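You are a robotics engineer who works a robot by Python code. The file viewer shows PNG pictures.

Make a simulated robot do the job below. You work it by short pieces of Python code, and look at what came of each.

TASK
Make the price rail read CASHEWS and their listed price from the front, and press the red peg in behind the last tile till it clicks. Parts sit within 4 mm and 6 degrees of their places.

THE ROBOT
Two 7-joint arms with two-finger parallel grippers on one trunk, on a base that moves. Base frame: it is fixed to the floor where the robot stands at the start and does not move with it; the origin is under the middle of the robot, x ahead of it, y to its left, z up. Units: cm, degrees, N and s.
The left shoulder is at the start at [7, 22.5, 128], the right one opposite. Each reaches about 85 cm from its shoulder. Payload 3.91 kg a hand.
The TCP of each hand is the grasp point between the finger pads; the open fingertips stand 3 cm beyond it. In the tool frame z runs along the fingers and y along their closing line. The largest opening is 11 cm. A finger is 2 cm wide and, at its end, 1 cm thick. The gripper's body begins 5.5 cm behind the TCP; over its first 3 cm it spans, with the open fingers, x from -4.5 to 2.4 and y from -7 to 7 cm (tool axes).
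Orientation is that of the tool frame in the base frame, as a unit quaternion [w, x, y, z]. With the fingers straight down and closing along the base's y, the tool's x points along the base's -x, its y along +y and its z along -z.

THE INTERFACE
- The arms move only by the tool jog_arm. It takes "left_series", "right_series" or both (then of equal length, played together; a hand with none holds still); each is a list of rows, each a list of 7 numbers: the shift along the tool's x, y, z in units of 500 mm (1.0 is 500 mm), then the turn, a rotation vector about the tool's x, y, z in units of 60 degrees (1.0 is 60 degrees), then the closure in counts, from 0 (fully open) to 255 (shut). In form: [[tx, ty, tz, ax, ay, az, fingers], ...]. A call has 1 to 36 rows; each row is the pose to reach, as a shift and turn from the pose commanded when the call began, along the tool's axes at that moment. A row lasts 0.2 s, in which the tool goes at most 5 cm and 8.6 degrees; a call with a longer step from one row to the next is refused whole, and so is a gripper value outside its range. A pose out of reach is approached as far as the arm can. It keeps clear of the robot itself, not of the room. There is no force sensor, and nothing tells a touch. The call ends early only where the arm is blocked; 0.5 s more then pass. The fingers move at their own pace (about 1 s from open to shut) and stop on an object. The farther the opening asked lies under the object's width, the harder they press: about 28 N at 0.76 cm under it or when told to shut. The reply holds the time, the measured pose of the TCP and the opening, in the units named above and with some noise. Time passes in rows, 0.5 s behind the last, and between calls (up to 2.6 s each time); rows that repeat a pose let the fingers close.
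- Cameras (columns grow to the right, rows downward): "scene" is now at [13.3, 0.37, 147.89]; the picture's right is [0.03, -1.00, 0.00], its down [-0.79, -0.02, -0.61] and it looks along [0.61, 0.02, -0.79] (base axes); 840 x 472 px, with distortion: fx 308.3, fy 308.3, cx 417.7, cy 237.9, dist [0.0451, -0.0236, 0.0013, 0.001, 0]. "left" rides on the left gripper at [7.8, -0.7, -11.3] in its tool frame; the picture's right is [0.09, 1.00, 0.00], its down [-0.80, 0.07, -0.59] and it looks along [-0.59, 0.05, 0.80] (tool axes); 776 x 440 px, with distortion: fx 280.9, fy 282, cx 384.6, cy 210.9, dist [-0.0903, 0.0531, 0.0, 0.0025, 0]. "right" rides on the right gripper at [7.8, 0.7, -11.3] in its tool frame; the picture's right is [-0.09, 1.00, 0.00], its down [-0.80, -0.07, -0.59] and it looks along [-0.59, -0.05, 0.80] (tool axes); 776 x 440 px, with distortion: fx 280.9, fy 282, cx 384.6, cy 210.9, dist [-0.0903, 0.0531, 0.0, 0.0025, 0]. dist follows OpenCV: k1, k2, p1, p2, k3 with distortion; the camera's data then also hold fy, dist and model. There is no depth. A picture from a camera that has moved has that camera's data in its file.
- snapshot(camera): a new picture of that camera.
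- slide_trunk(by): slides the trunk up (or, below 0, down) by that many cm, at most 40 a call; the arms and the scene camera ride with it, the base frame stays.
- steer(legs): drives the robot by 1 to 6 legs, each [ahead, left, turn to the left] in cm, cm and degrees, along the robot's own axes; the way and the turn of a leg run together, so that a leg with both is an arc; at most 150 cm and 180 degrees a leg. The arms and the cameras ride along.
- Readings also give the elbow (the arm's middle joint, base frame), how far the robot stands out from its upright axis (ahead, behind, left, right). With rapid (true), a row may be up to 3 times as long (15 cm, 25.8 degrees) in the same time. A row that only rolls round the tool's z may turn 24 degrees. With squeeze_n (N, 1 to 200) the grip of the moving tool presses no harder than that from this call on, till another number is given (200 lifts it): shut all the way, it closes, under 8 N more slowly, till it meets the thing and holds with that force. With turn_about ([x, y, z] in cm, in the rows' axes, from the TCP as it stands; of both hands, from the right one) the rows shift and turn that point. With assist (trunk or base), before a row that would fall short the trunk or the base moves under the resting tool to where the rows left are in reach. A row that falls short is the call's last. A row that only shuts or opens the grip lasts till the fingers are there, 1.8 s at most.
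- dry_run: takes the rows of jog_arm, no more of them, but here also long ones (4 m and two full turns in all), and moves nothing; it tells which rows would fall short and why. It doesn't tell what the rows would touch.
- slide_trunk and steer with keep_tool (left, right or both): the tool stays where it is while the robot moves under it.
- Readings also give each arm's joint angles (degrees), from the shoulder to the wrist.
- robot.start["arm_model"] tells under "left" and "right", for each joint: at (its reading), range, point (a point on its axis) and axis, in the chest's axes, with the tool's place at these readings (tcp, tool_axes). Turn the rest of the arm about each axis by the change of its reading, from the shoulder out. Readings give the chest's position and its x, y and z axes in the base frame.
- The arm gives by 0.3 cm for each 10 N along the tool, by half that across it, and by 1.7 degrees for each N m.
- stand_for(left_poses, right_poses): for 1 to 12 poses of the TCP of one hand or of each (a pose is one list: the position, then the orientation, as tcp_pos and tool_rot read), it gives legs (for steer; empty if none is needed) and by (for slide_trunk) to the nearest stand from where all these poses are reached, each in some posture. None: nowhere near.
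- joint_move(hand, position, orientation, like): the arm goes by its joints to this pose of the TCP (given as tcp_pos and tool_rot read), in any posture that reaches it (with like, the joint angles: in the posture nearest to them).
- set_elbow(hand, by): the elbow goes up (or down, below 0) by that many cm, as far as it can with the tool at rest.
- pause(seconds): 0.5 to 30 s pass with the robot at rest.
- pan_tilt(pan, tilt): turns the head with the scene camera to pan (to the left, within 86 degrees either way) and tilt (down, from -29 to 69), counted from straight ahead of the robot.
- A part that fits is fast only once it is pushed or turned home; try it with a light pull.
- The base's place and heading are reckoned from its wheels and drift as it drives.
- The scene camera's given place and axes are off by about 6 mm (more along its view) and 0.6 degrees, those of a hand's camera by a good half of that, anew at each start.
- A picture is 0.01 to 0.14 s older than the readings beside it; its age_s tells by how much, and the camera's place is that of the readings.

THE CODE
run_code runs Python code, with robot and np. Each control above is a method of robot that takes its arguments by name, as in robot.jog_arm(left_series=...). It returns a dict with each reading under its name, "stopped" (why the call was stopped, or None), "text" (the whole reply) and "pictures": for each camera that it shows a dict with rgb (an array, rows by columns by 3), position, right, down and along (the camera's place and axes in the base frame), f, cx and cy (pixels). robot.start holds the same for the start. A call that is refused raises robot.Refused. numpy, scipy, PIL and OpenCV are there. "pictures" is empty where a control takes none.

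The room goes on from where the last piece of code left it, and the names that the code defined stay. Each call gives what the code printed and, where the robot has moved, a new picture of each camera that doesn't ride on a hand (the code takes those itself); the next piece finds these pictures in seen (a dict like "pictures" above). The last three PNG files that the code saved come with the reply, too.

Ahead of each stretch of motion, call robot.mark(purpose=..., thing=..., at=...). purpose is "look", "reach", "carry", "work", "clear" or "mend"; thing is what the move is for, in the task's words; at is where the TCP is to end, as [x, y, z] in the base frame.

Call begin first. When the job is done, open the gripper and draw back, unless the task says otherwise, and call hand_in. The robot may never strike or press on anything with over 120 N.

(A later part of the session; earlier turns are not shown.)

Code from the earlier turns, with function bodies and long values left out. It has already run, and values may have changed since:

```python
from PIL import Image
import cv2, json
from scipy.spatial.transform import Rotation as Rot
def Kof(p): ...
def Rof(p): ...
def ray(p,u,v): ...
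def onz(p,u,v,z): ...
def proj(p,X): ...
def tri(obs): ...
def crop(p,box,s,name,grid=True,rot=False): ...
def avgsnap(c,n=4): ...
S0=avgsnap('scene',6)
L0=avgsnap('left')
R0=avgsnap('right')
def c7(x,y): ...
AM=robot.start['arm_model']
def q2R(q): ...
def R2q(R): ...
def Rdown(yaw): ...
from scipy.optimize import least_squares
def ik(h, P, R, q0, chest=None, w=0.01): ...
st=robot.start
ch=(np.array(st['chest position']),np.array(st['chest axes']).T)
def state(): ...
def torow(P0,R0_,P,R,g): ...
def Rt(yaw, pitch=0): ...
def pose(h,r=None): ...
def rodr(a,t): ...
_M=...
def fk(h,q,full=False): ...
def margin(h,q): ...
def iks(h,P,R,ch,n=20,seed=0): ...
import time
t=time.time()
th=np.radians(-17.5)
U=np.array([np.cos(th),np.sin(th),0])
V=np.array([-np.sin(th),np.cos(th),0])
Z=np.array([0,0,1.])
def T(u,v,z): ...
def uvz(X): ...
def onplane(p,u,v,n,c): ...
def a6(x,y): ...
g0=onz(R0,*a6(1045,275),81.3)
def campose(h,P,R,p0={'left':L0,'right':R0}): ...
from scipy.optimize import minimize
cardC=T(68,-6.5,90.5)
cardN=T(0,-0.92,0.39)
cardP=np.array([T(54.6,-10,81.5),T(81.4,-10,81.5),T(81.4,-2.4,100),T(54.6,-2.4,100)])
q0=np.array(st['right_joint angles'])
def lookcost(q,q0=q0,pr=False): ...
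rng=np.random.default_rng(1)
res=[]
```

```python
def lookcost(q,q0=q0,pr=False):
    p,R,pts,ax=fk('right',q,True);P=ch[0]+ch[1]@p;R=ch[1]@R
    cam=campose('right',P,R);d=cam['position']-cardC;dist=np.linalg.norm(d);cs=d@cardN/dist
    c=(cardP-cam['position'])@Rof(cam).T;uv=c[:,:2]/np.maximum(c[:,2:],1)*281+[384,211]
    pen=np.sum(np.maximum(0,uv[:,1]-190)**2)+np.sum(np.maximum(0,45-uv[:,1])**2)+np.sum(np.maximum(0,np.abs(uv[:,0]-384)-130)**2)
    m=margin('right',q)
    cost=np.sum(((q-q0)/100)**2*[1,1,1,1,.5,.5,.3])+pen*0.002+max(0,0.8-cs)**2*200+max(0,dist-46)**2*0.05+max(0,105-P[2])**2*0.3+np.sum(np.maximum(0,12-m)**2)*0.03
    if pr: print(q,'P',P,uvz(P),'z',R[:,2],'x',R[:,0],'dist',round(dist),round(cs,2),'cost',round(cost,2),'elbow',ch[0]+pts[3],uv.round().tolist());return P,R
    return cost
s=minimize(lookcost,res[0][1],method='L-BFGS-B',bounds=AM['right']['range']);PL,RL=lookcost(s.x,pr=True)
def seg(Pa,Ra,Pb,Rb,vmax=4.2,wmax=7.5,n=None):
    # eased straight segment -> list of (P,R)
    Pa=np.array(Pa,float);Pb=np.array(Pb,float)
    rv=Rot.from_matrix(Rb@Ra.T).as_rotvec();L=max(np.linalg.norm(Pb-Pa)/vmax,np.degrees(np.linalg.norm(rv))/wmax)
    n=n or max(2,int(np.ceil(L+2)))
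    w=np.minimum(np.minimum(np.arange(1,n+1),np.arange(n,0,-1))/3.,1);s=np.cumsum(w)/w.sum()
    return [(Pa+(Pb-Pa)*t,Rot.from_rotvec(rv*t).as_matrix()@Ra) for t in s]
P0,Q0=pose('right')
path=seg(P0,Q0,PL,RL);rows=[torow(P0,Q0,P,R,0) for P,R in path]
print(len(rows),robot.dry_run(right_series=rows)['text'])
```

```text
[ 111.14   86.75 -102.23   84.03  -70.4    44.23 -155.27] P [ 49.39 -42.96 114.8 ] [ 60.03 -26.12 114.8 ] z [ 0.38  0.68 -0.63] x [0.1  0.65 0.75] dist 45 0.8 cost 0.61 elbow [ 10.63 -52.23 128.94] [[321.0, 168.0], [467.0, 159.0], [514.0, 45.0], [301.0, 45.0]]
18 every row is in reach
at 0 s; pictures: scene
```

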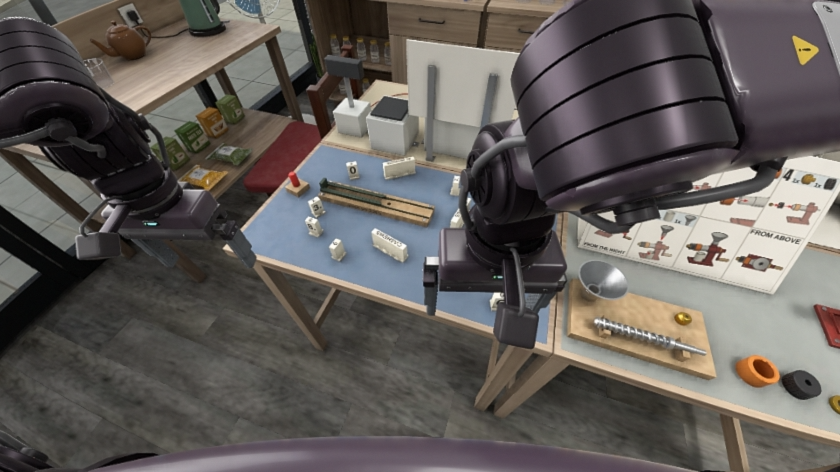

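```python
robot.mark(purpose='look',thing='price list',at=[float(x) for x in PL])
last=robot.jog_arm(right_series=rows);print(last['text'])
R1=avgsnap('right');S1=avgsnap('scene',6)
crop(R1,(0,0,776,440),2,'a.png')
crop(R1,(270,10,560,210),5,'b.png')
crop(S1,(400,140,600,360),6,'c.png')
```

```text
t: 4.8
left_tcp_pos: [38.91, 32.64, 110.79]
left_tool_rot: [-0.001, 0.0, 1.0, 0.0]
left_width: 10.99
left_joint angles: [-16.8, 124.5, 19.6, 123.3, -70.0, 26.6, 139.2]
left_elbow: [13.55, 46.79, 144.6]
right_tcp_pos: [49.34, -43.05, 115.06]
right_tool_rot: [-0.174, 0.72, 0.545, 0.392]
right_width: 11.01
right_joint angles: [122.9, 87.3, -113.8, 85.1, -70.1, 44.6, -154.6]
right_elbow: [10.12, -52.43, 128.82]
right joints allow a turn about the tool's z of: [320.0, -10.0]
trunk travel left (down, up): [-77.5, 16.5]
robot x, y, heading: [-0.11, -0.01, -0.2]
stands out: [56.6, 26.5, 54.9, 61.3]
chest position: [0.32, 0.04, 128.1]
chest axes: [[1.0, 0.0, -0.003], [0.0, 1.0, 0.0007], [0.003, -0.0007, 1.0]]
head pan, tilt: [1.6, 52.3]
at 5 s; pictures: scene, a.png, b.png, c.png
```

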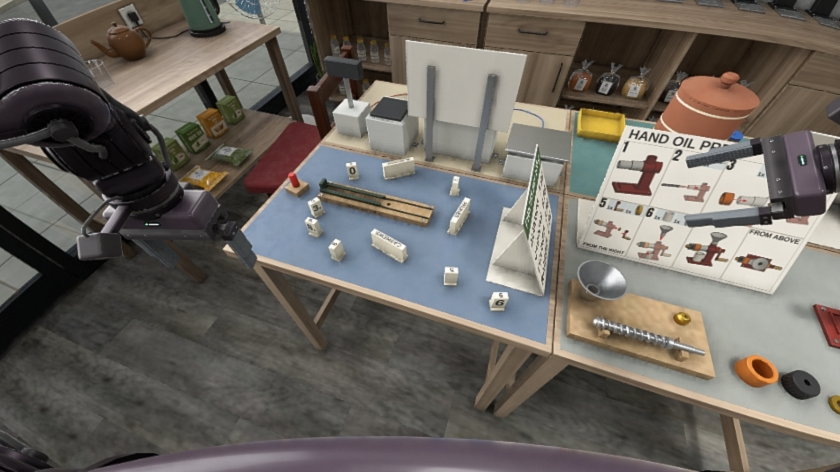

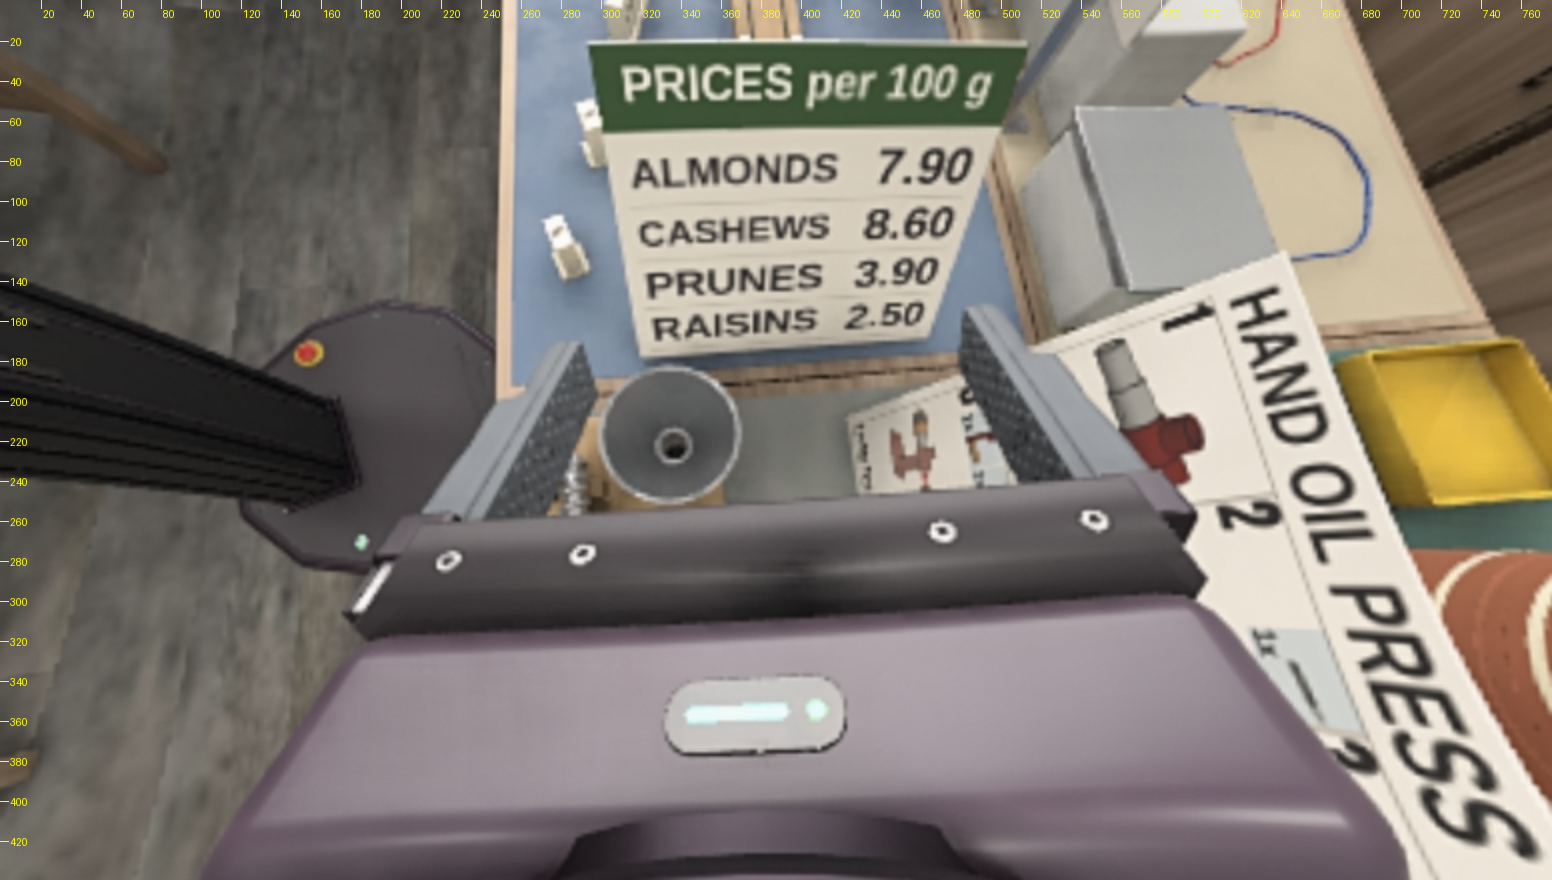

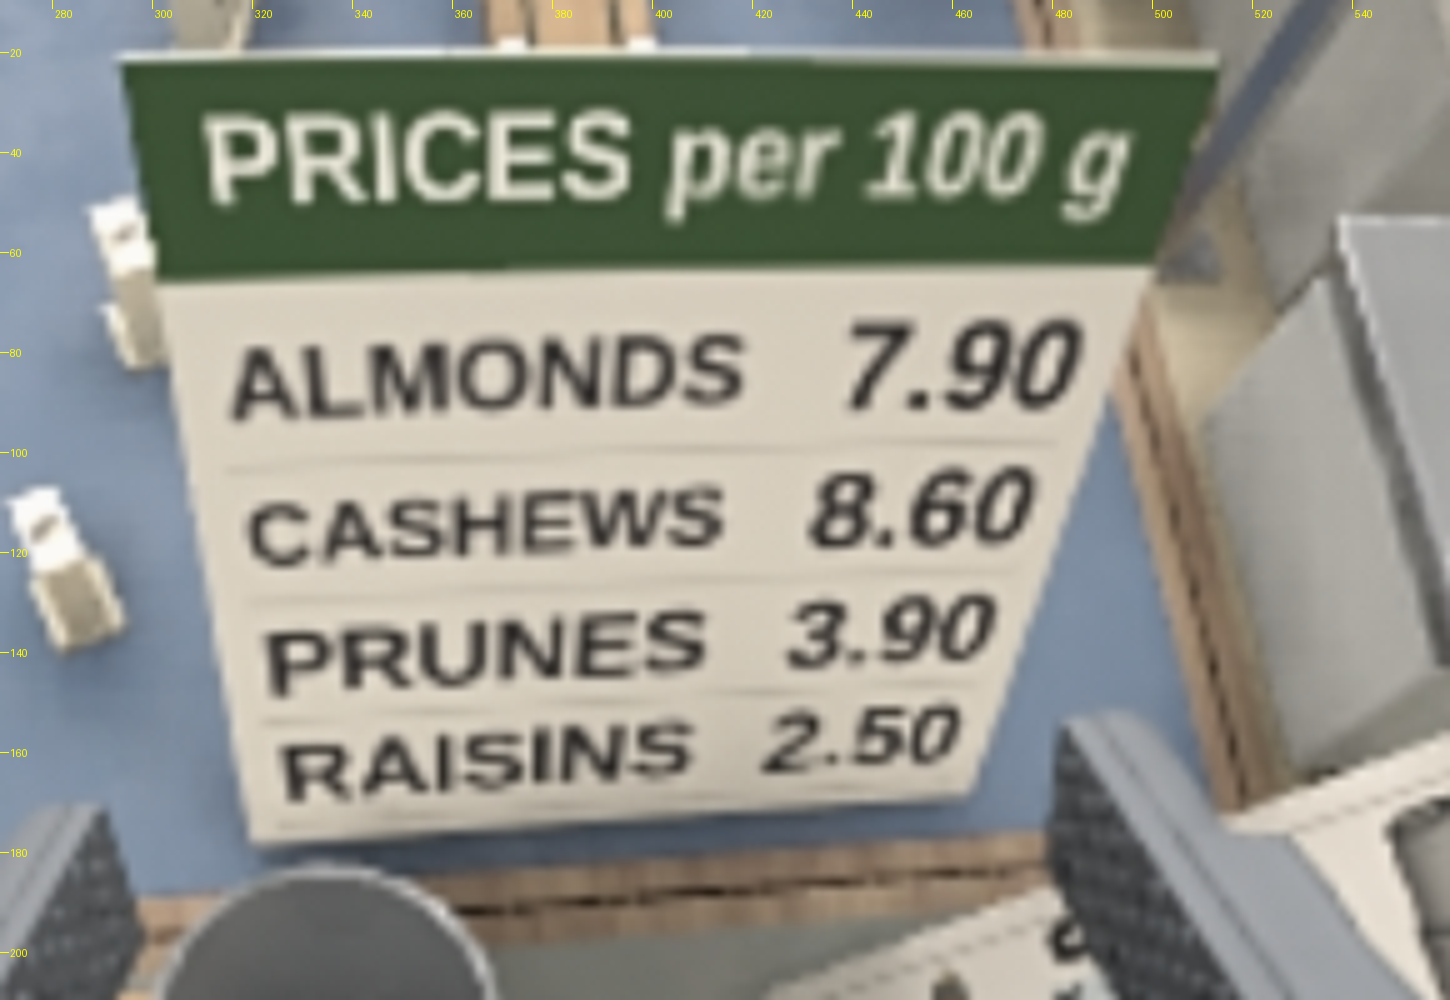

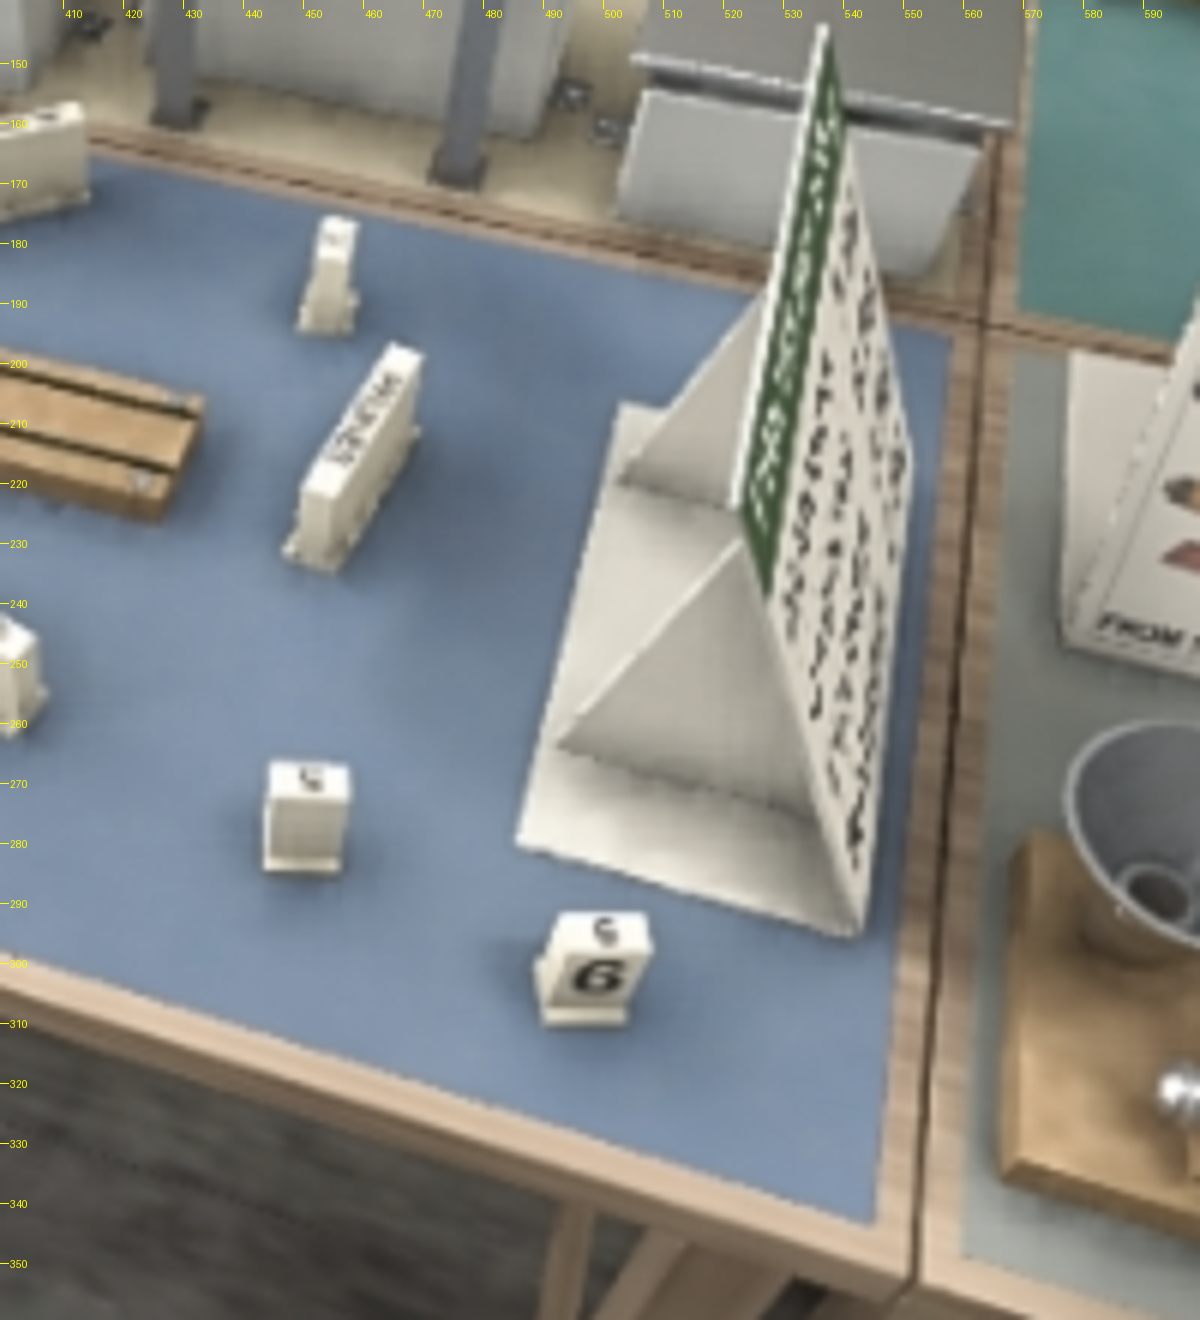

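```python
def s6(x,y): return (400+x/6-.5,140+y/6-.5)
def r5(x,y): return (270+x/5-.5,10+y/5-.5)
for n,a,b in [('card near bottom',s6(858,938),r5(250,845)),('card far bottom',s6(913,460),r5(968,795)),('card near top',s6(738,500),r5(120,60)),('card far top',s6(824,25),r5(1219,58)),('6 top',s6(605,930),r5(42,530)),('5 top',s6(310,778),r5(124,232))]:
    X,e=tri([(S1,*a),(R1,*b)]);print(n,X,uvz(X),e)
X,e=tri([(S1,*s6(605,930)),(R1,*r5(42,530)),(R0,*a6(1115,487))]);print(X,uvz(X),e)
for xy in [(560,912),(648,914),(652,950),(556,948)]: print(uvz(onz(S1,*s6(*xy),86.3)))
# gripper housing extent from first picture
Pq,Rq=pose('right',st)
for xy in [(439,229),(441,261),(565,265),(553,231),(439,290),(562,289)]:
    o,d=ray(S0,*xy);o=Rq.T@(o-Pq);d=Rq.T@d
    print(xy,[ (o+d*(z-o[2])/d[2]).round(1).tolist() for z in (-5.5,-8,-11)])
crop(S1,(310,170,440,235),12,'a.png')
```

```text
card near bottom [ 47.62 -27.83  82.48] [ 53.79 -12.22  82.48] [0.13, 0.13]
card far bottom [ 72.11 -35.56  82.94] [ 79.47 -12.23  82.94] [0.09, 0.09]
card near top [ 50.83 -18.23 104.19] [ 53.96  -2.1  104.19] [0.17, 0.17]
card far top [ 75.28 -25.7  104.17] [ 79.52  -1.87 104.17] [0.02, 0.02]
6 top [ 45.1  -16.89  87.15] [48.09 -2.54 87.15] [0.03, 0.03]
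5 top [51.31 -6.48 87.09] [50.88  9.25 87.09] [0.08, 0.08]
[ 45.22 -16.71  87.1 ] [48.16 -2.34 87.1 ] [0.23, 0.15, 0.37]
[48.74 -0.97 86.3 ]
[49.74 -4.03 86.3 ]
[48.32 -4.39 86.3 ]
[47.25 -1.1  86.3 ]
(439, 229) [[-6.2, 5.3, -5.5], [-4.1, 5.4, -8.0], [-1.7, 5.6, -11.0]]
(441, 261) [[-1.7, 5.1, -5.5], [-0.1, 5.3, -8.0], [1.9, 5.5, -11.0]]
(565, 265) [[-1.7, -8.0, -5.5], [-0.0, -6.6, -8.0], [2.0, -5.0, -11.0]]
(553, 231) [[-6.3, -7.8, -5.5], [-4.2, -6.5, -8.0], [-1.8, -4.9, -11.0]]
(439, 290) [[1.7, 5.4, -5.5], [3.1, 5.5, -8.0], [4.7, 5.7, -11.0]]
(562, 289) [[1.2, -6.9, -5.5], [2.6, -5.7, -8.0], [4.3, -4.1, -11.0]]
at 5 s; pictures: a.png
```

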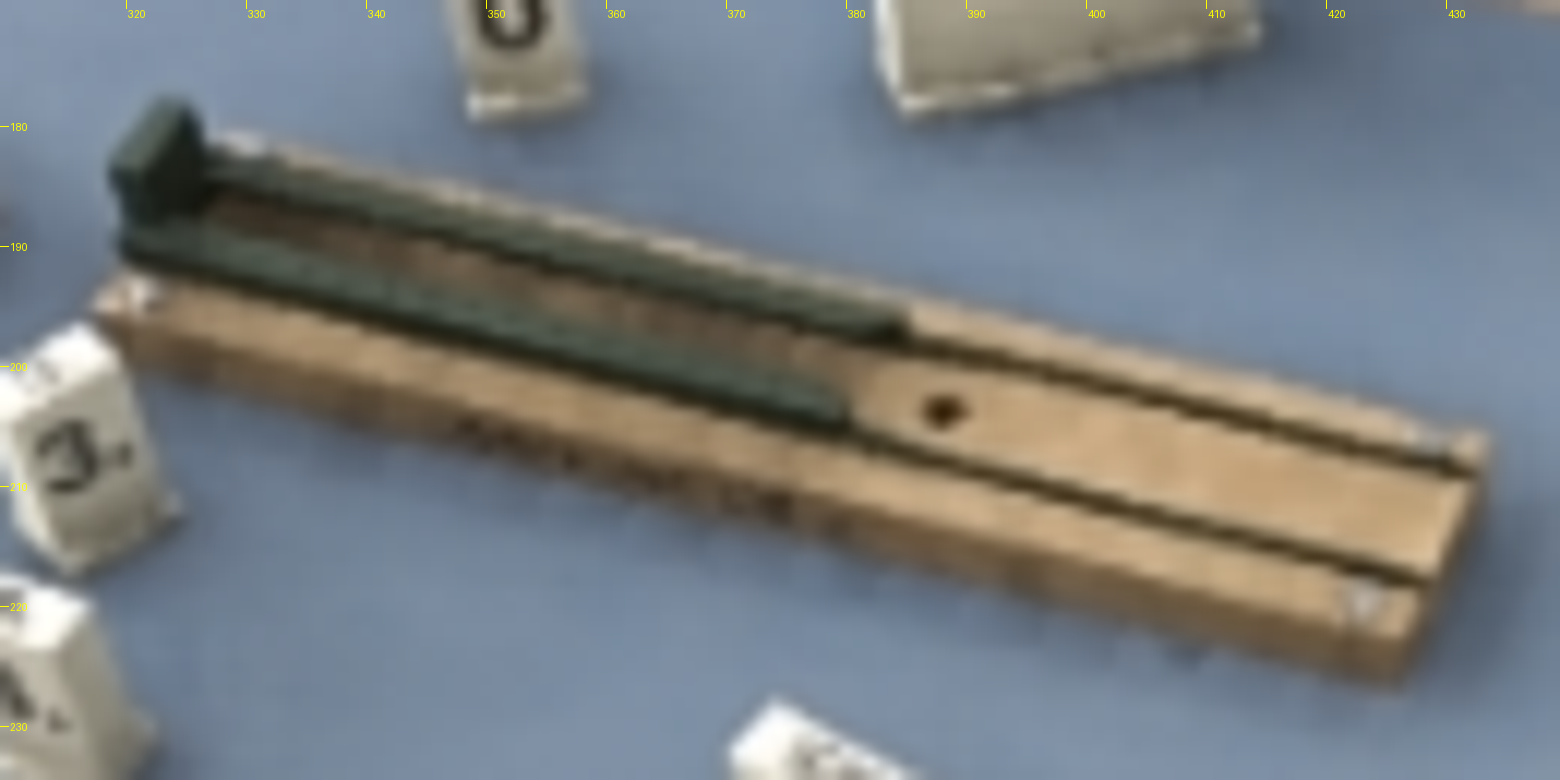

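```python
print('grinder card top',tri([(S1,627,126),(R1,642,127)]))
for n,xy,z in [('cash1',c7(725,668),87.1),('cash2',c7(940,780),87.1),('8.',c7(288,595),87.1),('0',c7(570,200),87.1),('hole',c7(832,481),83.7),('peg',c7(152,270),88.5),('railL',c7(375,320),86.5),('railR',c7(1130,555),83.7)]:
    print(n,uvz(onz(S1,*xy,z)))
TH=-17.5
def Rtab(yaw,pitch=0): return Rt(yaw+TH,pitch)
jobs={'cash':((54.3,26.5,87.5),77,0),'load':((68,26,89),-90,0),'end':((68,48,89),-90,0),'8':((53.5,47.5,87.5),-103,0),'6':((48,-2.4,87.5),-72,20),'6in':((68,37,89),-90,20),'0':((77.5,48,87.5),-62,0),'peg':((66.5,61,89),-90,0),'peghi':((66.5,61,97),-90,0)}
def chest_at(u,v,hd=0,dz=0):
    Rc=Rot.from_euler('z',TH+hd,degrees=True).as_matrix();return (T(u,v,128+dz)+Rc@[0.4,0,0],Rc)
for b in [(18,14,0,0),(22,16,0,0),(20,10,17.5,0)]:
    c=chest_at(*b);print(b)
    for k,(p,yaw,pit) in jobs.items():
        s=iks('left',T(*p),Rtab(yaw,pit),c,n=10)
        print('  ',k,*( [s[0].round(),margin('left',s[0]).min().round(),uvz(c[0]+c[1]@fk('left',s[0],True)[2][3]).round(), 'j7s',[int(q[6]) for q in s]] if s else ['none']))
```

```text
grinder card top (array([ 75.92, -43.88, 108.51]), [0.05, 0.05])
cash1 [55.59 31.05 87.1 ]
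cash2 [53.43 21.89 87.1 ]
8. [53.49 47.81 87.1 ]
0 [77.45 48.2  87.1 ]
hole [68.49 32.46 83.7 ]
peg [66.24 61.35 88.5 ]
railL [68.4  52.81 86.5 ]
railR [68.6  19.63 83.7 ]
(18, 14, 0, 0)
   cash [  76.   38. -103.  112.  -74.  -18. -120.] 10.0 [ 49.  53. 122.] j7s [-120, 106, -123]
   load [  13.   -5.  -10.   93.  -10. -107.  -70.] 8.0 [34. 33. 99.] j7s [-69, -111, -114, 51]
   end [  16.   -1.   23.   91.  -23. -107.  -90.] 8.0 [ 35.  37. 100.] j7s [-89, 24, -140, -140, 100]
   8 [  77.   76. -105.  114.  -66.  -14.   23.] 18.0 [ 34.  65. 125.] j7s [23, -151, 45, -97, 74, 74, -155]
   6 [ -4. -11. -61.  98.  49. -85. -62.] 12.0 [24. 29. 99.] j7s [-62, 131, 79]
   6in [ 63.  52. -77.  84. -70.   2.  28.] 14.0 [ 43.  59. 119.] j7s [27, -89, 109, 109, -133, -133]
   0 [  35.    7.    2.   60.   40.  -97. -108.] 18.0 [ 44.  40. 105.] j7s [-107, 28, -152]
   peg [  21.    9.   36.   82.  -23. -105. -104.] 10.0 [ 37.  42. 101.] j7s [-104, 5, -149, -157, 49, 22, 83, 83]
   peghi [-48. 145.  -7.  89. -21.  34.  46.] 2.0 [ 44.  54. 143.] j7s [46, 77, 9]
(22, 16, 0, 0)
   cash [ -19.   -0.  -16.  123.  -20. -106.  112.] 9.0 [21. 38. 99.] j7s [112, -111, -114]
   load [   7.   -5.  -13.  100.  -11. -108.  -66.] 7.0 [35. 35. 99.] j7s [-65, -104, -104, 59]
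   end [ 71.  60. -89.  93. -76. -10.  32.] 8.0 [ 45.  63. 123.] j7s [32, -86, -134, 99, 57, 99, -134]
   8 [  78.   78. -109.  123.  -65.  -18.   27.] 19.0 [ 37.  67. 126.] j7s [27, 46, -149, -105, 75, 75, -154]
   6 [ -3.  -4. -63. 102.   7. -85. -17.] 19.0 [29. 35. 98.] j7s [-17, -57, 135]
   6in [ 64.  57. -82.  96. -66.   1.  35.] 18.0 [ 45.  62. 120.] j7s [35, 106, -125, 106, -125, -99]
   0 [  27.    9.   -5.   71.   53. -103. -113.] 12.0 [ 44.  43. 103.] j7s [-113, -128, 43]
   peg [ 74.  71. -94.  85. -71.  -3.  13.] 13.0 [ 40.  66. 125.] j7s [13, -101, -153, -154, 50, 79, 79]
   peghi [ 87.  75. -96.  90. -82.  -1.  16.] 2.0 [ 39.  67. 127.] j7s [15, 47, 73, 73]
(20, 10, 17.5, 0)
   cash [  76.   24. -102.  104.  -75.  -16. -132.] 9.0 [ 43.  52. 121.] j7s [-131, 55, -134]
   load [  20.  -11.  -22.   82.   -8. -104.  -76.] 11.0 [ 33.  31. 101.] j7s [-75, -108, 73, 39]
   end [  26.   -2.    5.   77.  -17. -103.  -94.] 12.0 [ 34.  37. 102.] j7s [-94, -130, -148, 10, 105]
   8 [ 70.  55. -92. 101. -74. -14.  13.] 10.0 [ 30.  61. 122.] j7s [13, -101, -153, -155]
   6 [ 32.  -7. -74.  90. -80. -57.  72.] 4.0 [ 37.  33. 103.] j7s [72, 115, 68]
   6in [  26.  -10.   -5.   75.   42. -110. -139.] 5.0 [ 35.  33. 102.] j7s [-139, 12, -93, -147]
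   0 [ 48.  -5.  -3.  39.  20. -88. -94.] 18.0 [ 43.  38. 110.] j7s [-93, 50, 50, -130, -130]
   peg [  33.    7.   15.   65.  -16.  -99. -108.] 16.0 [ 36.  43. 104.] j7s [-108, -136, -14, 93, -169]
   peghi [  38.    5.   20.   72.  -24. -111. -103.] 4.0 [ 38.  42. 106.] j7s [-102, -146, -151, 91, -1]
at 5 s; pictures: none, as the robot has not moved
```

```python
def best(h,P,R,c,qs):
    cp,Rc=c;Pl=Rc.T@(np.array(P)-cp);Rl=Rc.T@R;lo,hi=np.array(AM[h]['range']).T
    def f(q):
        p,r=fk(h,q);m=np.minimum(q-lo,hi-q)
        return np.r_[(p-Pl)*3,Rot.from_matrix(r@Rl.T).as_rotvec()*150,0.03*np.maximum(0,45-m),0.002*(q-qs)]
    s=least_squares(f,qs);return s.x,np.linalg.norm(s.fun[:6])
qL=np.array(last['left_joint angles'])
jobs={'cash':((54.5,26.5,87.5),-283,0),'load':((68.5,26,89),-90,0),'end':((68.5,48,89),-90,0),'8':((53.5,47.8,87.5),-103,0),'6':((48,-2.4,87.5),-72,20),'6in':((68.5,37,89),-90,20),'0':((77.5,48,87.5),-62,0),'peg':((66.2,61.3,89),-90,0),'peghi':((66.2,61.3,97),-90,0),'cashB':((54.5,26.5,87.5),-103,0),'loadB':((68.5,26,89),-270,0),'endB':((68.5,48,89),-270,0)}
for b in [(20,14,0,0),(22,16,0,8),(22,12,0,5)]:
    c=chest_at(*b);print(b)
    for k,(p,yaw,pit) in jobs.items():
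        qs=qL.copy();qs[6]=139+yaw+(0)
        q,e=best('left',T(*p),Rtab(yaw,pit),c,qs)
        print('  ',k,q.round(),round(e,2),margin('left',q).min().round(),uvz(c[0]+c[1]@fk('left',q,True)[2][3]).round())
```

```text
(20, 14, 0, 0)
   cash [ -75.  157.   41.  119.  -45.   -6. -106.] 0.05 -10.0 [ 55.  47. 134.]
   load [-74. 164.  41.  93. -45.  13.  76.] 0.05 -17.0 [ 55.  43. 135.]
   end [-67. 139.  26.  93. -41.  15.  48.] 0.04 -1.0 [ 49.  56. 135.]
   8 [-56. 120.  13. 120. -42.  -6.  33.] 0.04 10.0 [ 41.  62. 135.]
   6 [-86. 195.  56. 102. -40. -16. 130.] 0.07 -48.0 [ 56.  27. 129.]
   6in [-70. 140.  28.  96. -24.  23.  57.] 0.04 -4.0 [ 50.  55. 135.]
   0 [-79. 151.  28.  67. -38.  29.  75.] 0.06 -13.0 [ 54.  50. 132.]
   peg [-63. 127.  16.  85. -39.  21.  30.] 0.05 3.0 [ 44.  60. 135.]
   peghi [-46. 127.  10.  90. -48.  24.  29.] 0.03 20.0 [ 41.  60. 139.]
   cashB [-75. 157.  41. 119. -45.  -6.  74.] 0.05 -10.0 [ 55.  47. 134.]
   loadB [ -74.  164.   41.   93.  -45.   13. -104.] 0.05 -17.0 [ 55.  43. 135.]
   endB [ -67.  139.   25.   93.  -40.   15. -131.] 0.04 -1.0 [ 49.  55. 136.]
(22, 16, 0, 8)
   cash [ -90.  163.   40.  109.  -42.  -14. -107.] 0.06 -24.0 [ 58.  46. 135.]
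   load [-87. 168.  41.  86. -42.   6.  76.] 0.06 -21.0 [ 59.  43. 136.]
   end [-80. 143.  27.  89. -33.   9.  51.] 0.05 -14.0 [ 53.  56. 139.]
   8 [-77. 129.  18. 113. -29. -12.  36.] 0.05 -11.0 [ 48.  61. 139.]
   6 [-102.  199.   51.   89.  -37.  -22.  121.] 0.08 -52.0 [ 56.  27. 129.]
   6in [-83. 145.  28.  90. -16.  17.  58.] 0.05 -17.0 [ 54.  55. 138.]
   0 [-89. 155.  28.  63. -31.  24.  79.] 0.07 -23.0 [ 57.  50. 135.]
   peg [-77. 131.  17.  82. -28.  16.  37.] 0.06 -11.0 [ 49.  61. 139.]
   peghi [-59. 125.  15.  91. -40.  16.  32.] 0.04 7.0 [ 45.  63. 143.]
   cashB [-90. 163.  40. 109. -42. -14.  73.] 0.06 -24.0 [ 58.  46. 135.]
   loadB [ -87.  168.   41.   86.  -42.    6. -104.] 0.06 -21.0 [ 59.  43. 136.]
   endB [ -80.  143.   26.   89.  -33.    9. -128.] 0.05 -14.0 [ 53.  56. 139.]
(22, 12, 0, 5)
   cash [ -83.  155.   38.  116.  -42.  -14. -111.] 0.05 -17.0 [ 57.  46. 135.]
   load [-81. 161.  39.  93. -42.   7.  73.] 0.05 -15.0 [ 58.  43. 136.]
   end [-74. 137.  24.  90. -35.  12.  46.] 0.05 -8.0 [ 51.  54. 138.]
   8 [-65. 119.  12. 115. -34.  -9.  28.] 0.05 1.0 [ 43.  60. 138.]
   6 [-96. 192.  52. 101. -38. -24. 124.] 0.07 -45.0 [ 58.  26. 129.]
   6in [-76. 139.  25.  93. -18.  20.  54.] 0.05 -10.0 [ 52.  53. 137.]
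   0 [-84. 150.  26.  65. -32.  26.  75.] 0.06 -18.0 [ 56.  48. 134.]
   peg [-71. 127.  14.  81. -31.  20.  31.] 0.05 -5.0 [ 47.  58. 137.]
   peghi [-53. 123.  10.  88. -43.  21.  26.] 0.04 13.0 [ 43.  59. 142.]
   cashB [-83. 155.  38. 116. -42. -14.  69.] 0.05 -17.0 [ 57.  46. 135.]
   loadB [ -81.  161.   39.   93.  -42.    7. -107.] 0.05 -15.0 [ 58.  43. 136.]
   endB [ -73.  138.   22.   90.  -33.   12. -133.] 0.05 -7.0 [ 51.  54. 138.]
at 5 s; pictures: none, as the robot has not moved
```

```python
def best(h,P,R,c,qs):
    cp,Rc=c;Pl=Rc.T@(np.array(P)-cp);Rl=Rc.T@R;lo,hi=np.array(AM[h]['range']).T
    def f(q):
        p,r=fk(h,q);m=np.minimum(q-lo,hi-q)
        return np.r_[(p-Pl)*3,Rot.from_matrix(r@Rl.T).as_rotvec()*150,0.003*np.maximum(0,35-m)**2,0.002*(q-qs)]
    s=least_squares(f,qs);return s.x,np.linalg.norm(s.fun[:6])
for b in [(20,14,0,0),(22,16,0,8),(22,14,0,5)]:
    c=chest_at(*b);print(b)
    for k,(p,yaw,pit) in jobs.items():
        qs=np.array([80,60,-100,100,-65,0,130+yaw])
        q,e=best('left',T(*p),Rtab(yaw,pit),c,qs)
        print('  ',k,q.round(),round(e,2),margin('left',q).min().round(),uvz(c[0]+c[1]@fk('left',q,True)[2][3]).round())
```

```text
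(20, 14, 0, 0)
   cash [  92.   33. -123.  117.  -61.  -13. -113.] 0.02 23.0 [ 53.  51. 128.]
   load [  95.   24. -122.   90.  -60.    5.   66.] 0.01 24.0 [ 55.  47. 130.]
   end [  95.   54. -122.   89.  -62.    4.   35.] 0.02 22.0 [ 46.  60. 129.]
   8 [  89.   78. -120.  118.  -63.  -14.   24.] 0.04 21.0 [ 35.  65. 127.]
   6 [  69.   -2. -104.   99.  -60.  -31.  110.] 0.05 21.0 [ 55.  33. 117.]
   6in [  88.   54. -114.   92.  -52.   13.   40.] 0.0 32.0 [ 46.  59. 127.]
   0 [  89.   37. -122.   60.  -61.   15.   56.] 0.02 23.0 [ 52.  53. 127.]
   peg [  94.   67. -122.   80.  -63.    7.   14.] 0.03 21.0 [ 41.  63. 128.]
   peghi [ 112.   69. -129.   85.  -73.    9.   15.] 0.14 11.0 [ 39.  64. 131.]
   cashB [  92.   33. -123.  117.  -61.  -13.   67.] 0.02 23.0 [ 53.  51. 128.]
   loadB [  95.   24. -122.   90.  -60.    5. -114.] 0.01 24.0 [ 55.  47. 130.]
   endB [  95.   54. -123.   89.  -62.    4. -145.] 0.02 22.0 [ 46.  60. 129.]
(22, 16, 0, 8)
   cash [  75.   29. -119.  107.  -58.  -23. -118.] 0.01 26.0 [ 55.  52. 128.]
   load [  82.   20. -119.   83.  -57.   -4.   63.] 0.0 27.0 [ 57.  47. 131.]
   end [  80.   51. -117.   85.  -55.   -3.   34.] 0.0 29.0 [ 49.  61. 132.]
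   8 [  68.   71. -113.  111.  -51.  -21.   21.] 0.0 33.0 [ 39.  66. 131.]
   6 [ 25.   2. -77.  87. -49. -60.  57.] 0.01 25.0 [ 42.  37. 109.]
   6in [  68.   50. -102.   86.  -49.    5.   34.] 0.0 35.0 [ 48.  60. 128.]
   0 [  77.   34. -117.   56.  -55.    9.   55.] 0.0 29.0 [ 54.  54. 130.]
   peg [  78.   64. -115.   78.  -54.    2.   15.] 0.0 30.0 [ 43.  65. 132.]
   peghi [  95.   70. -122.   87.  -63.    3.   17.] 0.03 21.0 [ 41.  66. 136.]
   cashB [  75.   29. -119.  107.  -58.  -23.   62.] 0.01 26.0 [ 55.  52. 128.]
   loadB [  82.   20. -119.   83.  -57.   -4. -117.] 0.0 27.0 [ 57.  47. 131.]
   endB [  81.   51. -118.   85.  -55.   -3. -145.] 0.01 27.0 [ 49.  61. 132.]
(22, 14, 0, 5)
   cash [  81.   34. -121.  114.  -59.  -21. -117.] 0.01 25.0 [ 54.  52. 128.]
   load [  87.   25. -120.   89.  -58.   -2.   64.] 0.01 26.0 [ 57.  47. 131.]
   end [  86.   55. -119.   88.  -58.   -1.   33.] 0.01 26.0 [ 48.  60. 131.]
   8 [  75.   77. -115.  115.  -54.  -19.   20.] 0.0 29.0 [ 37.  65. 130.]
   6 [ 14.   3. -65.  95. -54. -70.  49.] 0.01 26.0 [ 37.  36. 104.]
   6in [  75.   54. -106.   90.  -51.    8.   35.] 0.0 33.0 [ 47.  60. 128.]
   0 [  82.   38. -119.   60.  -57.   10.   55.] 0.01 27.0 [ 53.  53. 129.]
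   peg [  84.   67. -118.   79.  -57.    4.   13.] 0.01 27.0 [ 42.  63. 131.]
   peghi [ 102.   72. -124.   87.  -67.    5.   15.] 0.07 17.0 [ 40.  64. 134.]
   cashB [  81.   34. -121.  114.  -59.  -21.   63.] 0.01 25.0 [ 54.  52. 128.]
   loadB [  87.   25. -120.   89.  -58.   -2. -116.] 0.01 26.0 [ 57.  47. 131.]
   endB [  86.   55. -120.   88.  -57.   -1. -146.] 0.01 26.0 [ 48.  60. 131.]
at 5 s; pictures: none, as the robot has not moved
```

```python
def virt(b):
    Rc=Rot.from_euler('z',TH+b[2],degrees=True).as_matrix();o=T(b[0],b[1],0)
    return lambda P,R:(Rc.T@(np.array(P)-o),Rc.T@R)
Pl,Ql=pose('left')
def dry(seq,b):
    f=virt(b);rows=[]
    for p,yaw,pit in seq:
        P,R=f(T(*p),Rtab(yaw,pit));rows.append(torow(Pl,Ql,P,R,0))
    return robot.dry_run(left_series=rows)['text']
seqA=[((58,38,105),-90,0),((56,32,102),-190,0),((54.5,26.5,97),-283,0),((54.5,26.5,87.5),-283,0),((54.5,26.5,96),-283,0),((60,26,96),-190,0),((68.5,26,95),-90,0),((68.5,26,89),-90,0),((68.5,48,89),-90,0),((68.5,48,96),-90,0),((53.5,47.8,96),-103,0),((53.5,47.8,87.5),-103,0),((53.5,47.8,96),-103,0),((68.5,28,95),-90,0),((68.5,28,89),-90,0),((68.5,41,89),-90,0),((68.5,41,96),-90,0),((48,1,96),-72,20),((48,-2.4,87.5),-72,20),((48,1,96),-72,20),((68.5,28,95),-90,20),((68.5,28,89),-90,20),((68.5,38,89),-90,20),((68.5,38,96),-90,20),((77.5,48,96),-62,0),((77.5,48,87.5),-62,0),((66.2,61.3,97),-90,0),((66.2,61.3,89),-90,0)]
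seqB=[((54.5,26.5,97),-103,0),((54.5,26.5,87.5),-103,0),((54.5,26.5,96),-103,0),((60,26,96),-190,0),((68.5,26,95),-270,0),((68.5,26,89),-270,0),((68.5,48,89),-270,0),((68.5,48,96),-270,0),((60,48,96),-190,0)]+seqA[10:]
for b in [(21,11,0)]:
    print(b,dry(seqA,b));print(dry(seqB,b))
```

```text
(21, 11, 0) left hand would fall short: row 2, 3, 4, 5, 6, 7, 8, 9, 14, 15, 16, 18, 19, 20, 21, 22, 26, 27 (row 2: joint 1, 5, 7 at its end (1 is at the shoulder); short by 4.2 cm and 152.0 degrees; another posture of the arm reaches the last pose; with assist the robot looks for a place from which the rows are in reach)
left hand would fall short: row 2, 4, 5, 6, 7, 8, 9, 10, 13, 14, 15, 17, 18, 19, 20, 21, 25 (row 2: joint 1, 2 at its end (1 is at the shoulder); short by 4.7 cm and 0.0 degrees; another posture of the arm reaches the last pose; with assist the robot looks for a place from which the rows are in reach)
at 5 s; pictures: scene
```

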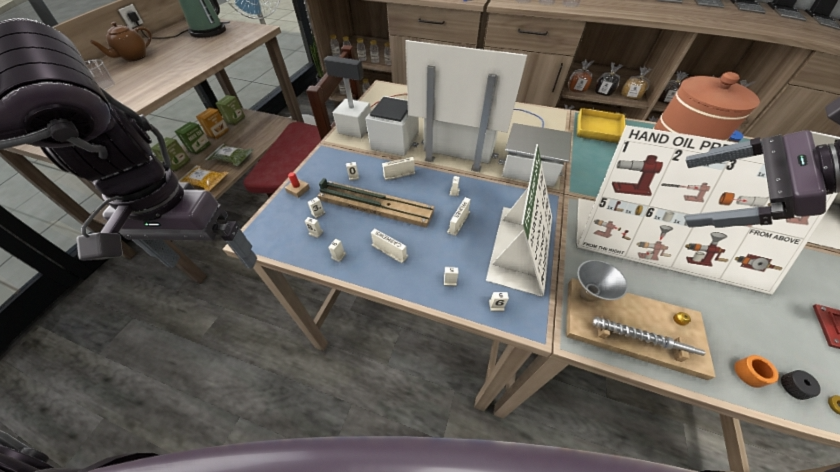

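```python
goal=T(21,11,0)[:2]-np.array([-0.11,-0.01]);t_=np.radians(-17.3)
Vm=np.array([[np.sin(t_)/t_,-(1-np.cos(t_))/t_],[(1-np.cos(t_))/t_,np.sin(t_)/t_]])
al=np.linalg.solve(Vm,goal);print(al)
robot.mark(purpose='reach',thing='CASHEWS tile',at=[float(x) for x in T(21+38.9,11+32.6,110.8)])
last=robot.steer(legs=[[float(al[0]),float(al[1]),-17.3]]);print(last['text'])
S2=avgsnap('scene',6);L2=avgsnap('left')
crop(S2,(200,160,540,380),5,'a.png')
crop(L2,(0,0,776,440),2,'b.png')
```

```text
[22.64  7.69]
t: 7.4
left_tcp_pos: [70.51, 23.79, 110.78]
left_tool_rot: [-0.001, 0.153, 0.988, 0.0]
left_width: 10.99
left_joint angles: [-16.7, 124.4, 19.5, 123.5, -70.0, 26.6, 139.2]
left_elbow: [50.9, 44.87, 144.27]
right_tcp_pos: [57.37, -51.61, 115.02]
right_tool_rot: [-0.112, 0.795, 0.429, 0.414]
right_width: 11.01
right_joint angles: [122.9, 87.4, -113.8, 85.2, -70.1, 44.5, -154.6]
right_elbow: [17.36, -48.62, 129.41]
trunk travel left (down, up): [-77.7, 16.3]
robot x, y, heading: [23.24, 4.38, -17.3]
stands out: [56.6, 26.5, 54.9, 61.3]
chest position: [23.82, 4.22, 128.05]
chest axes: [[0.953, -0.303, -0.0035], [0.303, 0.953, 0.0007], [0.0031, -0.0017, 1.0]]
head pan, tilt: [1.6, 52.3]
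at 7 s; pictures: scene, a.png, b.png
```

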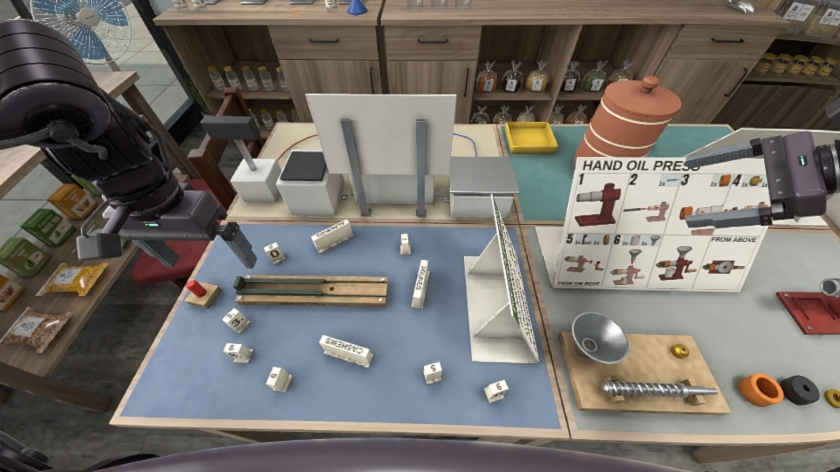

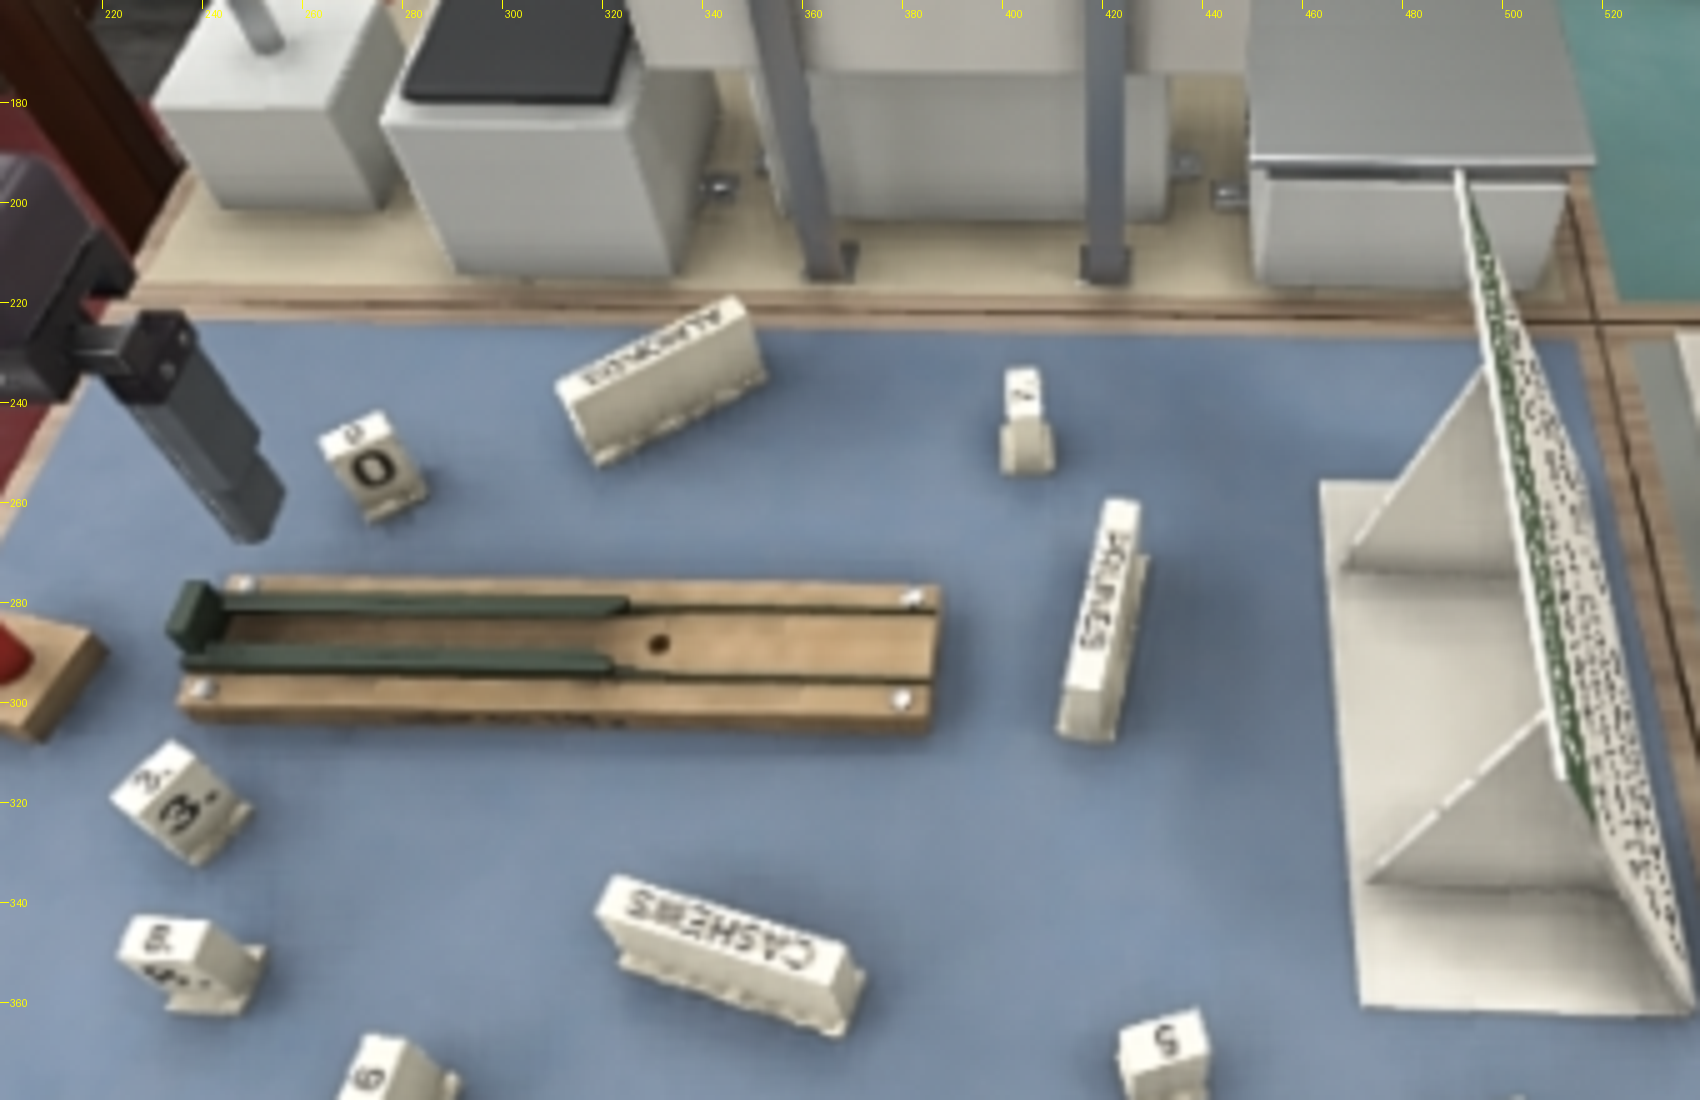

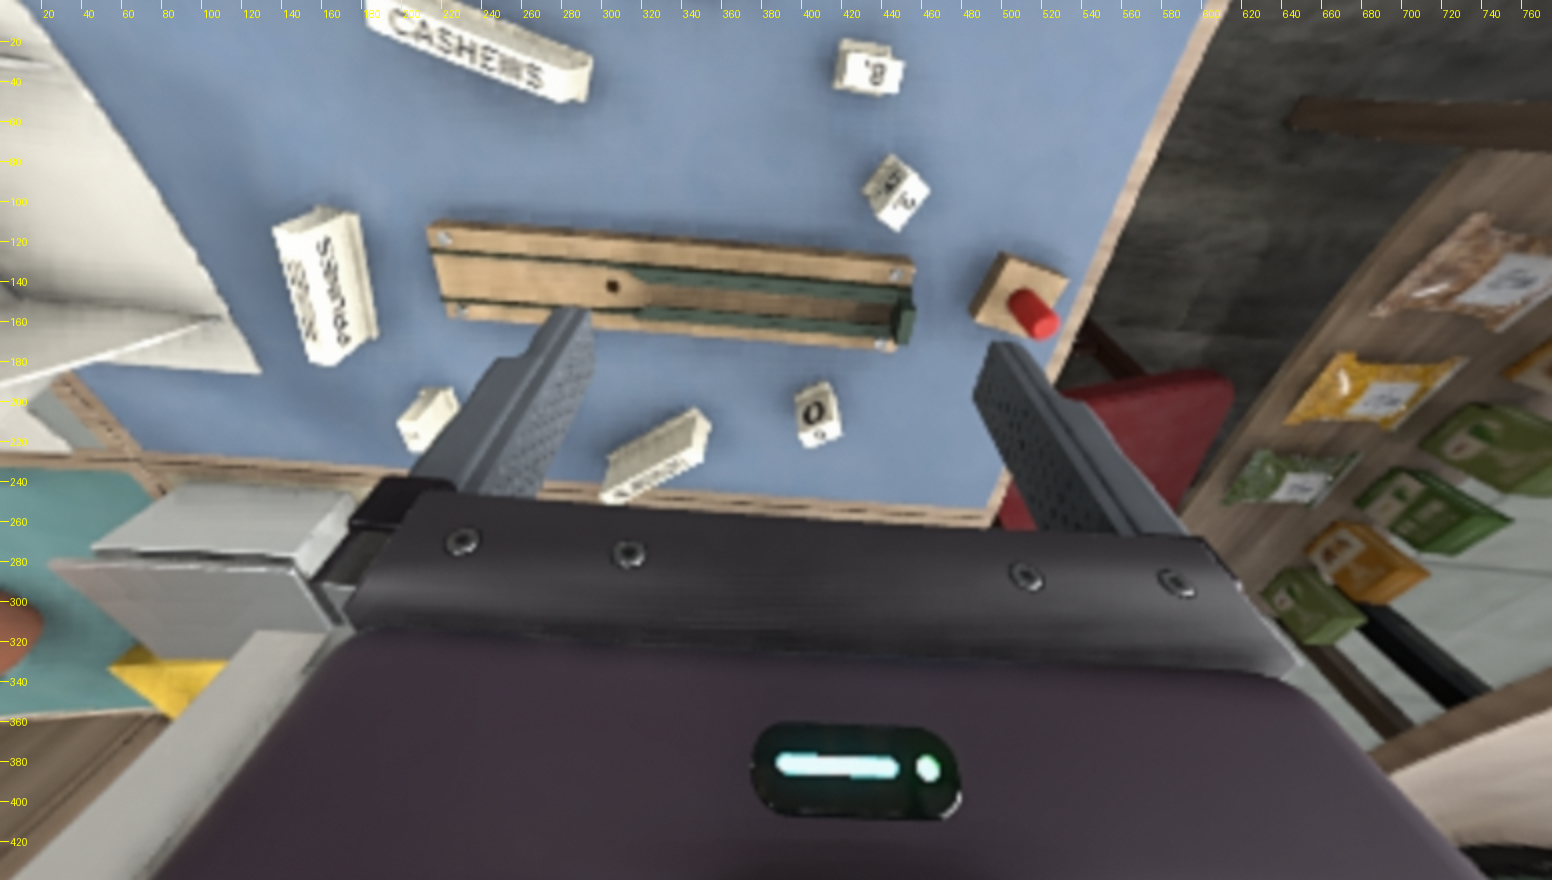

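```python
from PIL import ImageDraw
def ortho(p,z,ur,vr,s=40,grid=True):
    # top view: up=+u, left=+v
    us=np.arange(ur[1],ur[0],-1/s)-0.5/s;vs=np.arange(vr[1],vr[0],-1/s)-0.5/s
    G=us[:,None,None]*U+vs[None,:,None]*V+z*Z
    c=(G-p['position'])@Rof(p).T;x=c[...,0]/c[...,2];y=c[...,1]/c[...,2];k1,k2,p1,p2,k3=p['dist'];r2=x*x+y*y;f=1+k1*r2+k2*r2*r2
    xd=x*f+2*p1*x*y+p2*(r2+2*x*x);yd=y*f+p1*(r2+2*y*y)+2*p2*x*y
    im=cv2.remap(p['rgb'],(xd*p['f']+p['cx']).astype(np.float32),(yd*p['fy']+p['cy']).astype(np.float32),cv2.INTER_CUBIC)
    im=Image.fromarray(im);d=ImageDraw.Draw(im)
    if grid:
        for u in range(int(np.ceil(ur[0])),int(ur[1])+1):
            for v in range(int(np.ceil(vr[0])),int(vr[1])+1):
                X=(vr[1]-v)*s;Y=(ur[1]-u)*s;d.ellipse([X-1,Y-1,X+1,Y+1],fill=(255,0,255))
            d.text((2,(ur[1]-u)*s-5),str(u),fill=(255,255,0))
        for v in range(int(np.ceil(vr[0])),int(vr[1])+1): d.text(((vr[1]-v)*s-5,2),str(v),fill=(255,255,0))
    return im
def stack(ims,name,vert=True):
    W=max(i.width for i in ims) if vert else sum(i.width for i in ims);H=sum(i.height for i in ims) if vert else max(i.height for i in ims)
    o=Image.new('RGB',(W,H));k=0
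    for i in ims: o.paste(i,(0,k) if vert else (k,0));k+=i.height if vert else i.width
    o.save(name)
def s5(x,y): return (200+x/5-.5,160+y/5-.5)
def h2(x,y): return (x/2-.5,y/2-.5)
for n,a,b in [('hole',s5(659,643),h2(613,286)),('screwFL',s5(203,688),h2(895,273)),('screwBL',s5(245,583),h2(883,345)),('screwFR',s5(902,699),h2(444,238)),('screwBR',s5(912,597),h2(461,311)),('8',s5(157,938),h2(877,73)),('0',s5(353,435),h2(820,435)),('3',s5(145,780),h2(903,200))]:
    X,e=tri([(S2,*a),(L2,*b)]);print(n,uvz(X),e)
stack([ortho(S2,83.7,(62,74),(16,56)),ortho(L2,83.7,(62,74),(16,56))],'a.png')
stack([ortho(S2,87.1,(48,62),(16,56)),ortho(L2,87.1,(48,62),(16,56))],'b.png')
def frontview(p,u,vr,zr,s=60):
    vs=np.arange(vr[1],vr[0],-1/s);zs=np.arange(zr[1],zr[0],-1/s)
    G=(u*U+vs[None,:,None]*V+zs[:,None,None]*Z);uv=proj(p,G.reshape(-1,3)).reshape(len(zs),len(vs),2).astype(np.float32)
    return Image.fromarray(cv2.remap(p['rgb'],uv[...,0],uv[...,1],cv2.INTER_CUBIC))
stack([frontview(S1,65,(26,50),(80,86)),frontview(S2,65,(26,50),(80,86)),frontview(L2,65,(26,50),(80,86))],'c.png')
```

```text
hole [69.21 32.78 82.56] [0.11, 0.11]
screwFL [66.86 53.84 81.66] [0.06, 0.06]
screwBL [72.97 54.26 81.24] [0.25, 0.25]
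screwFR [66.26 20.9  83.05] [0.05, 0.05]
screwBR [71.72 20.95 83.16] [0.2, 0.2]
8 [54.02 49.27 85.29] [0.16, 0.16]
0 [79.4  49.57 85.25] [0.39, 0.39]
3 [60.74 52.37 85.24] [0.01, 0.01]
at 7 s; pictures: a.png, b.png, c.png
```

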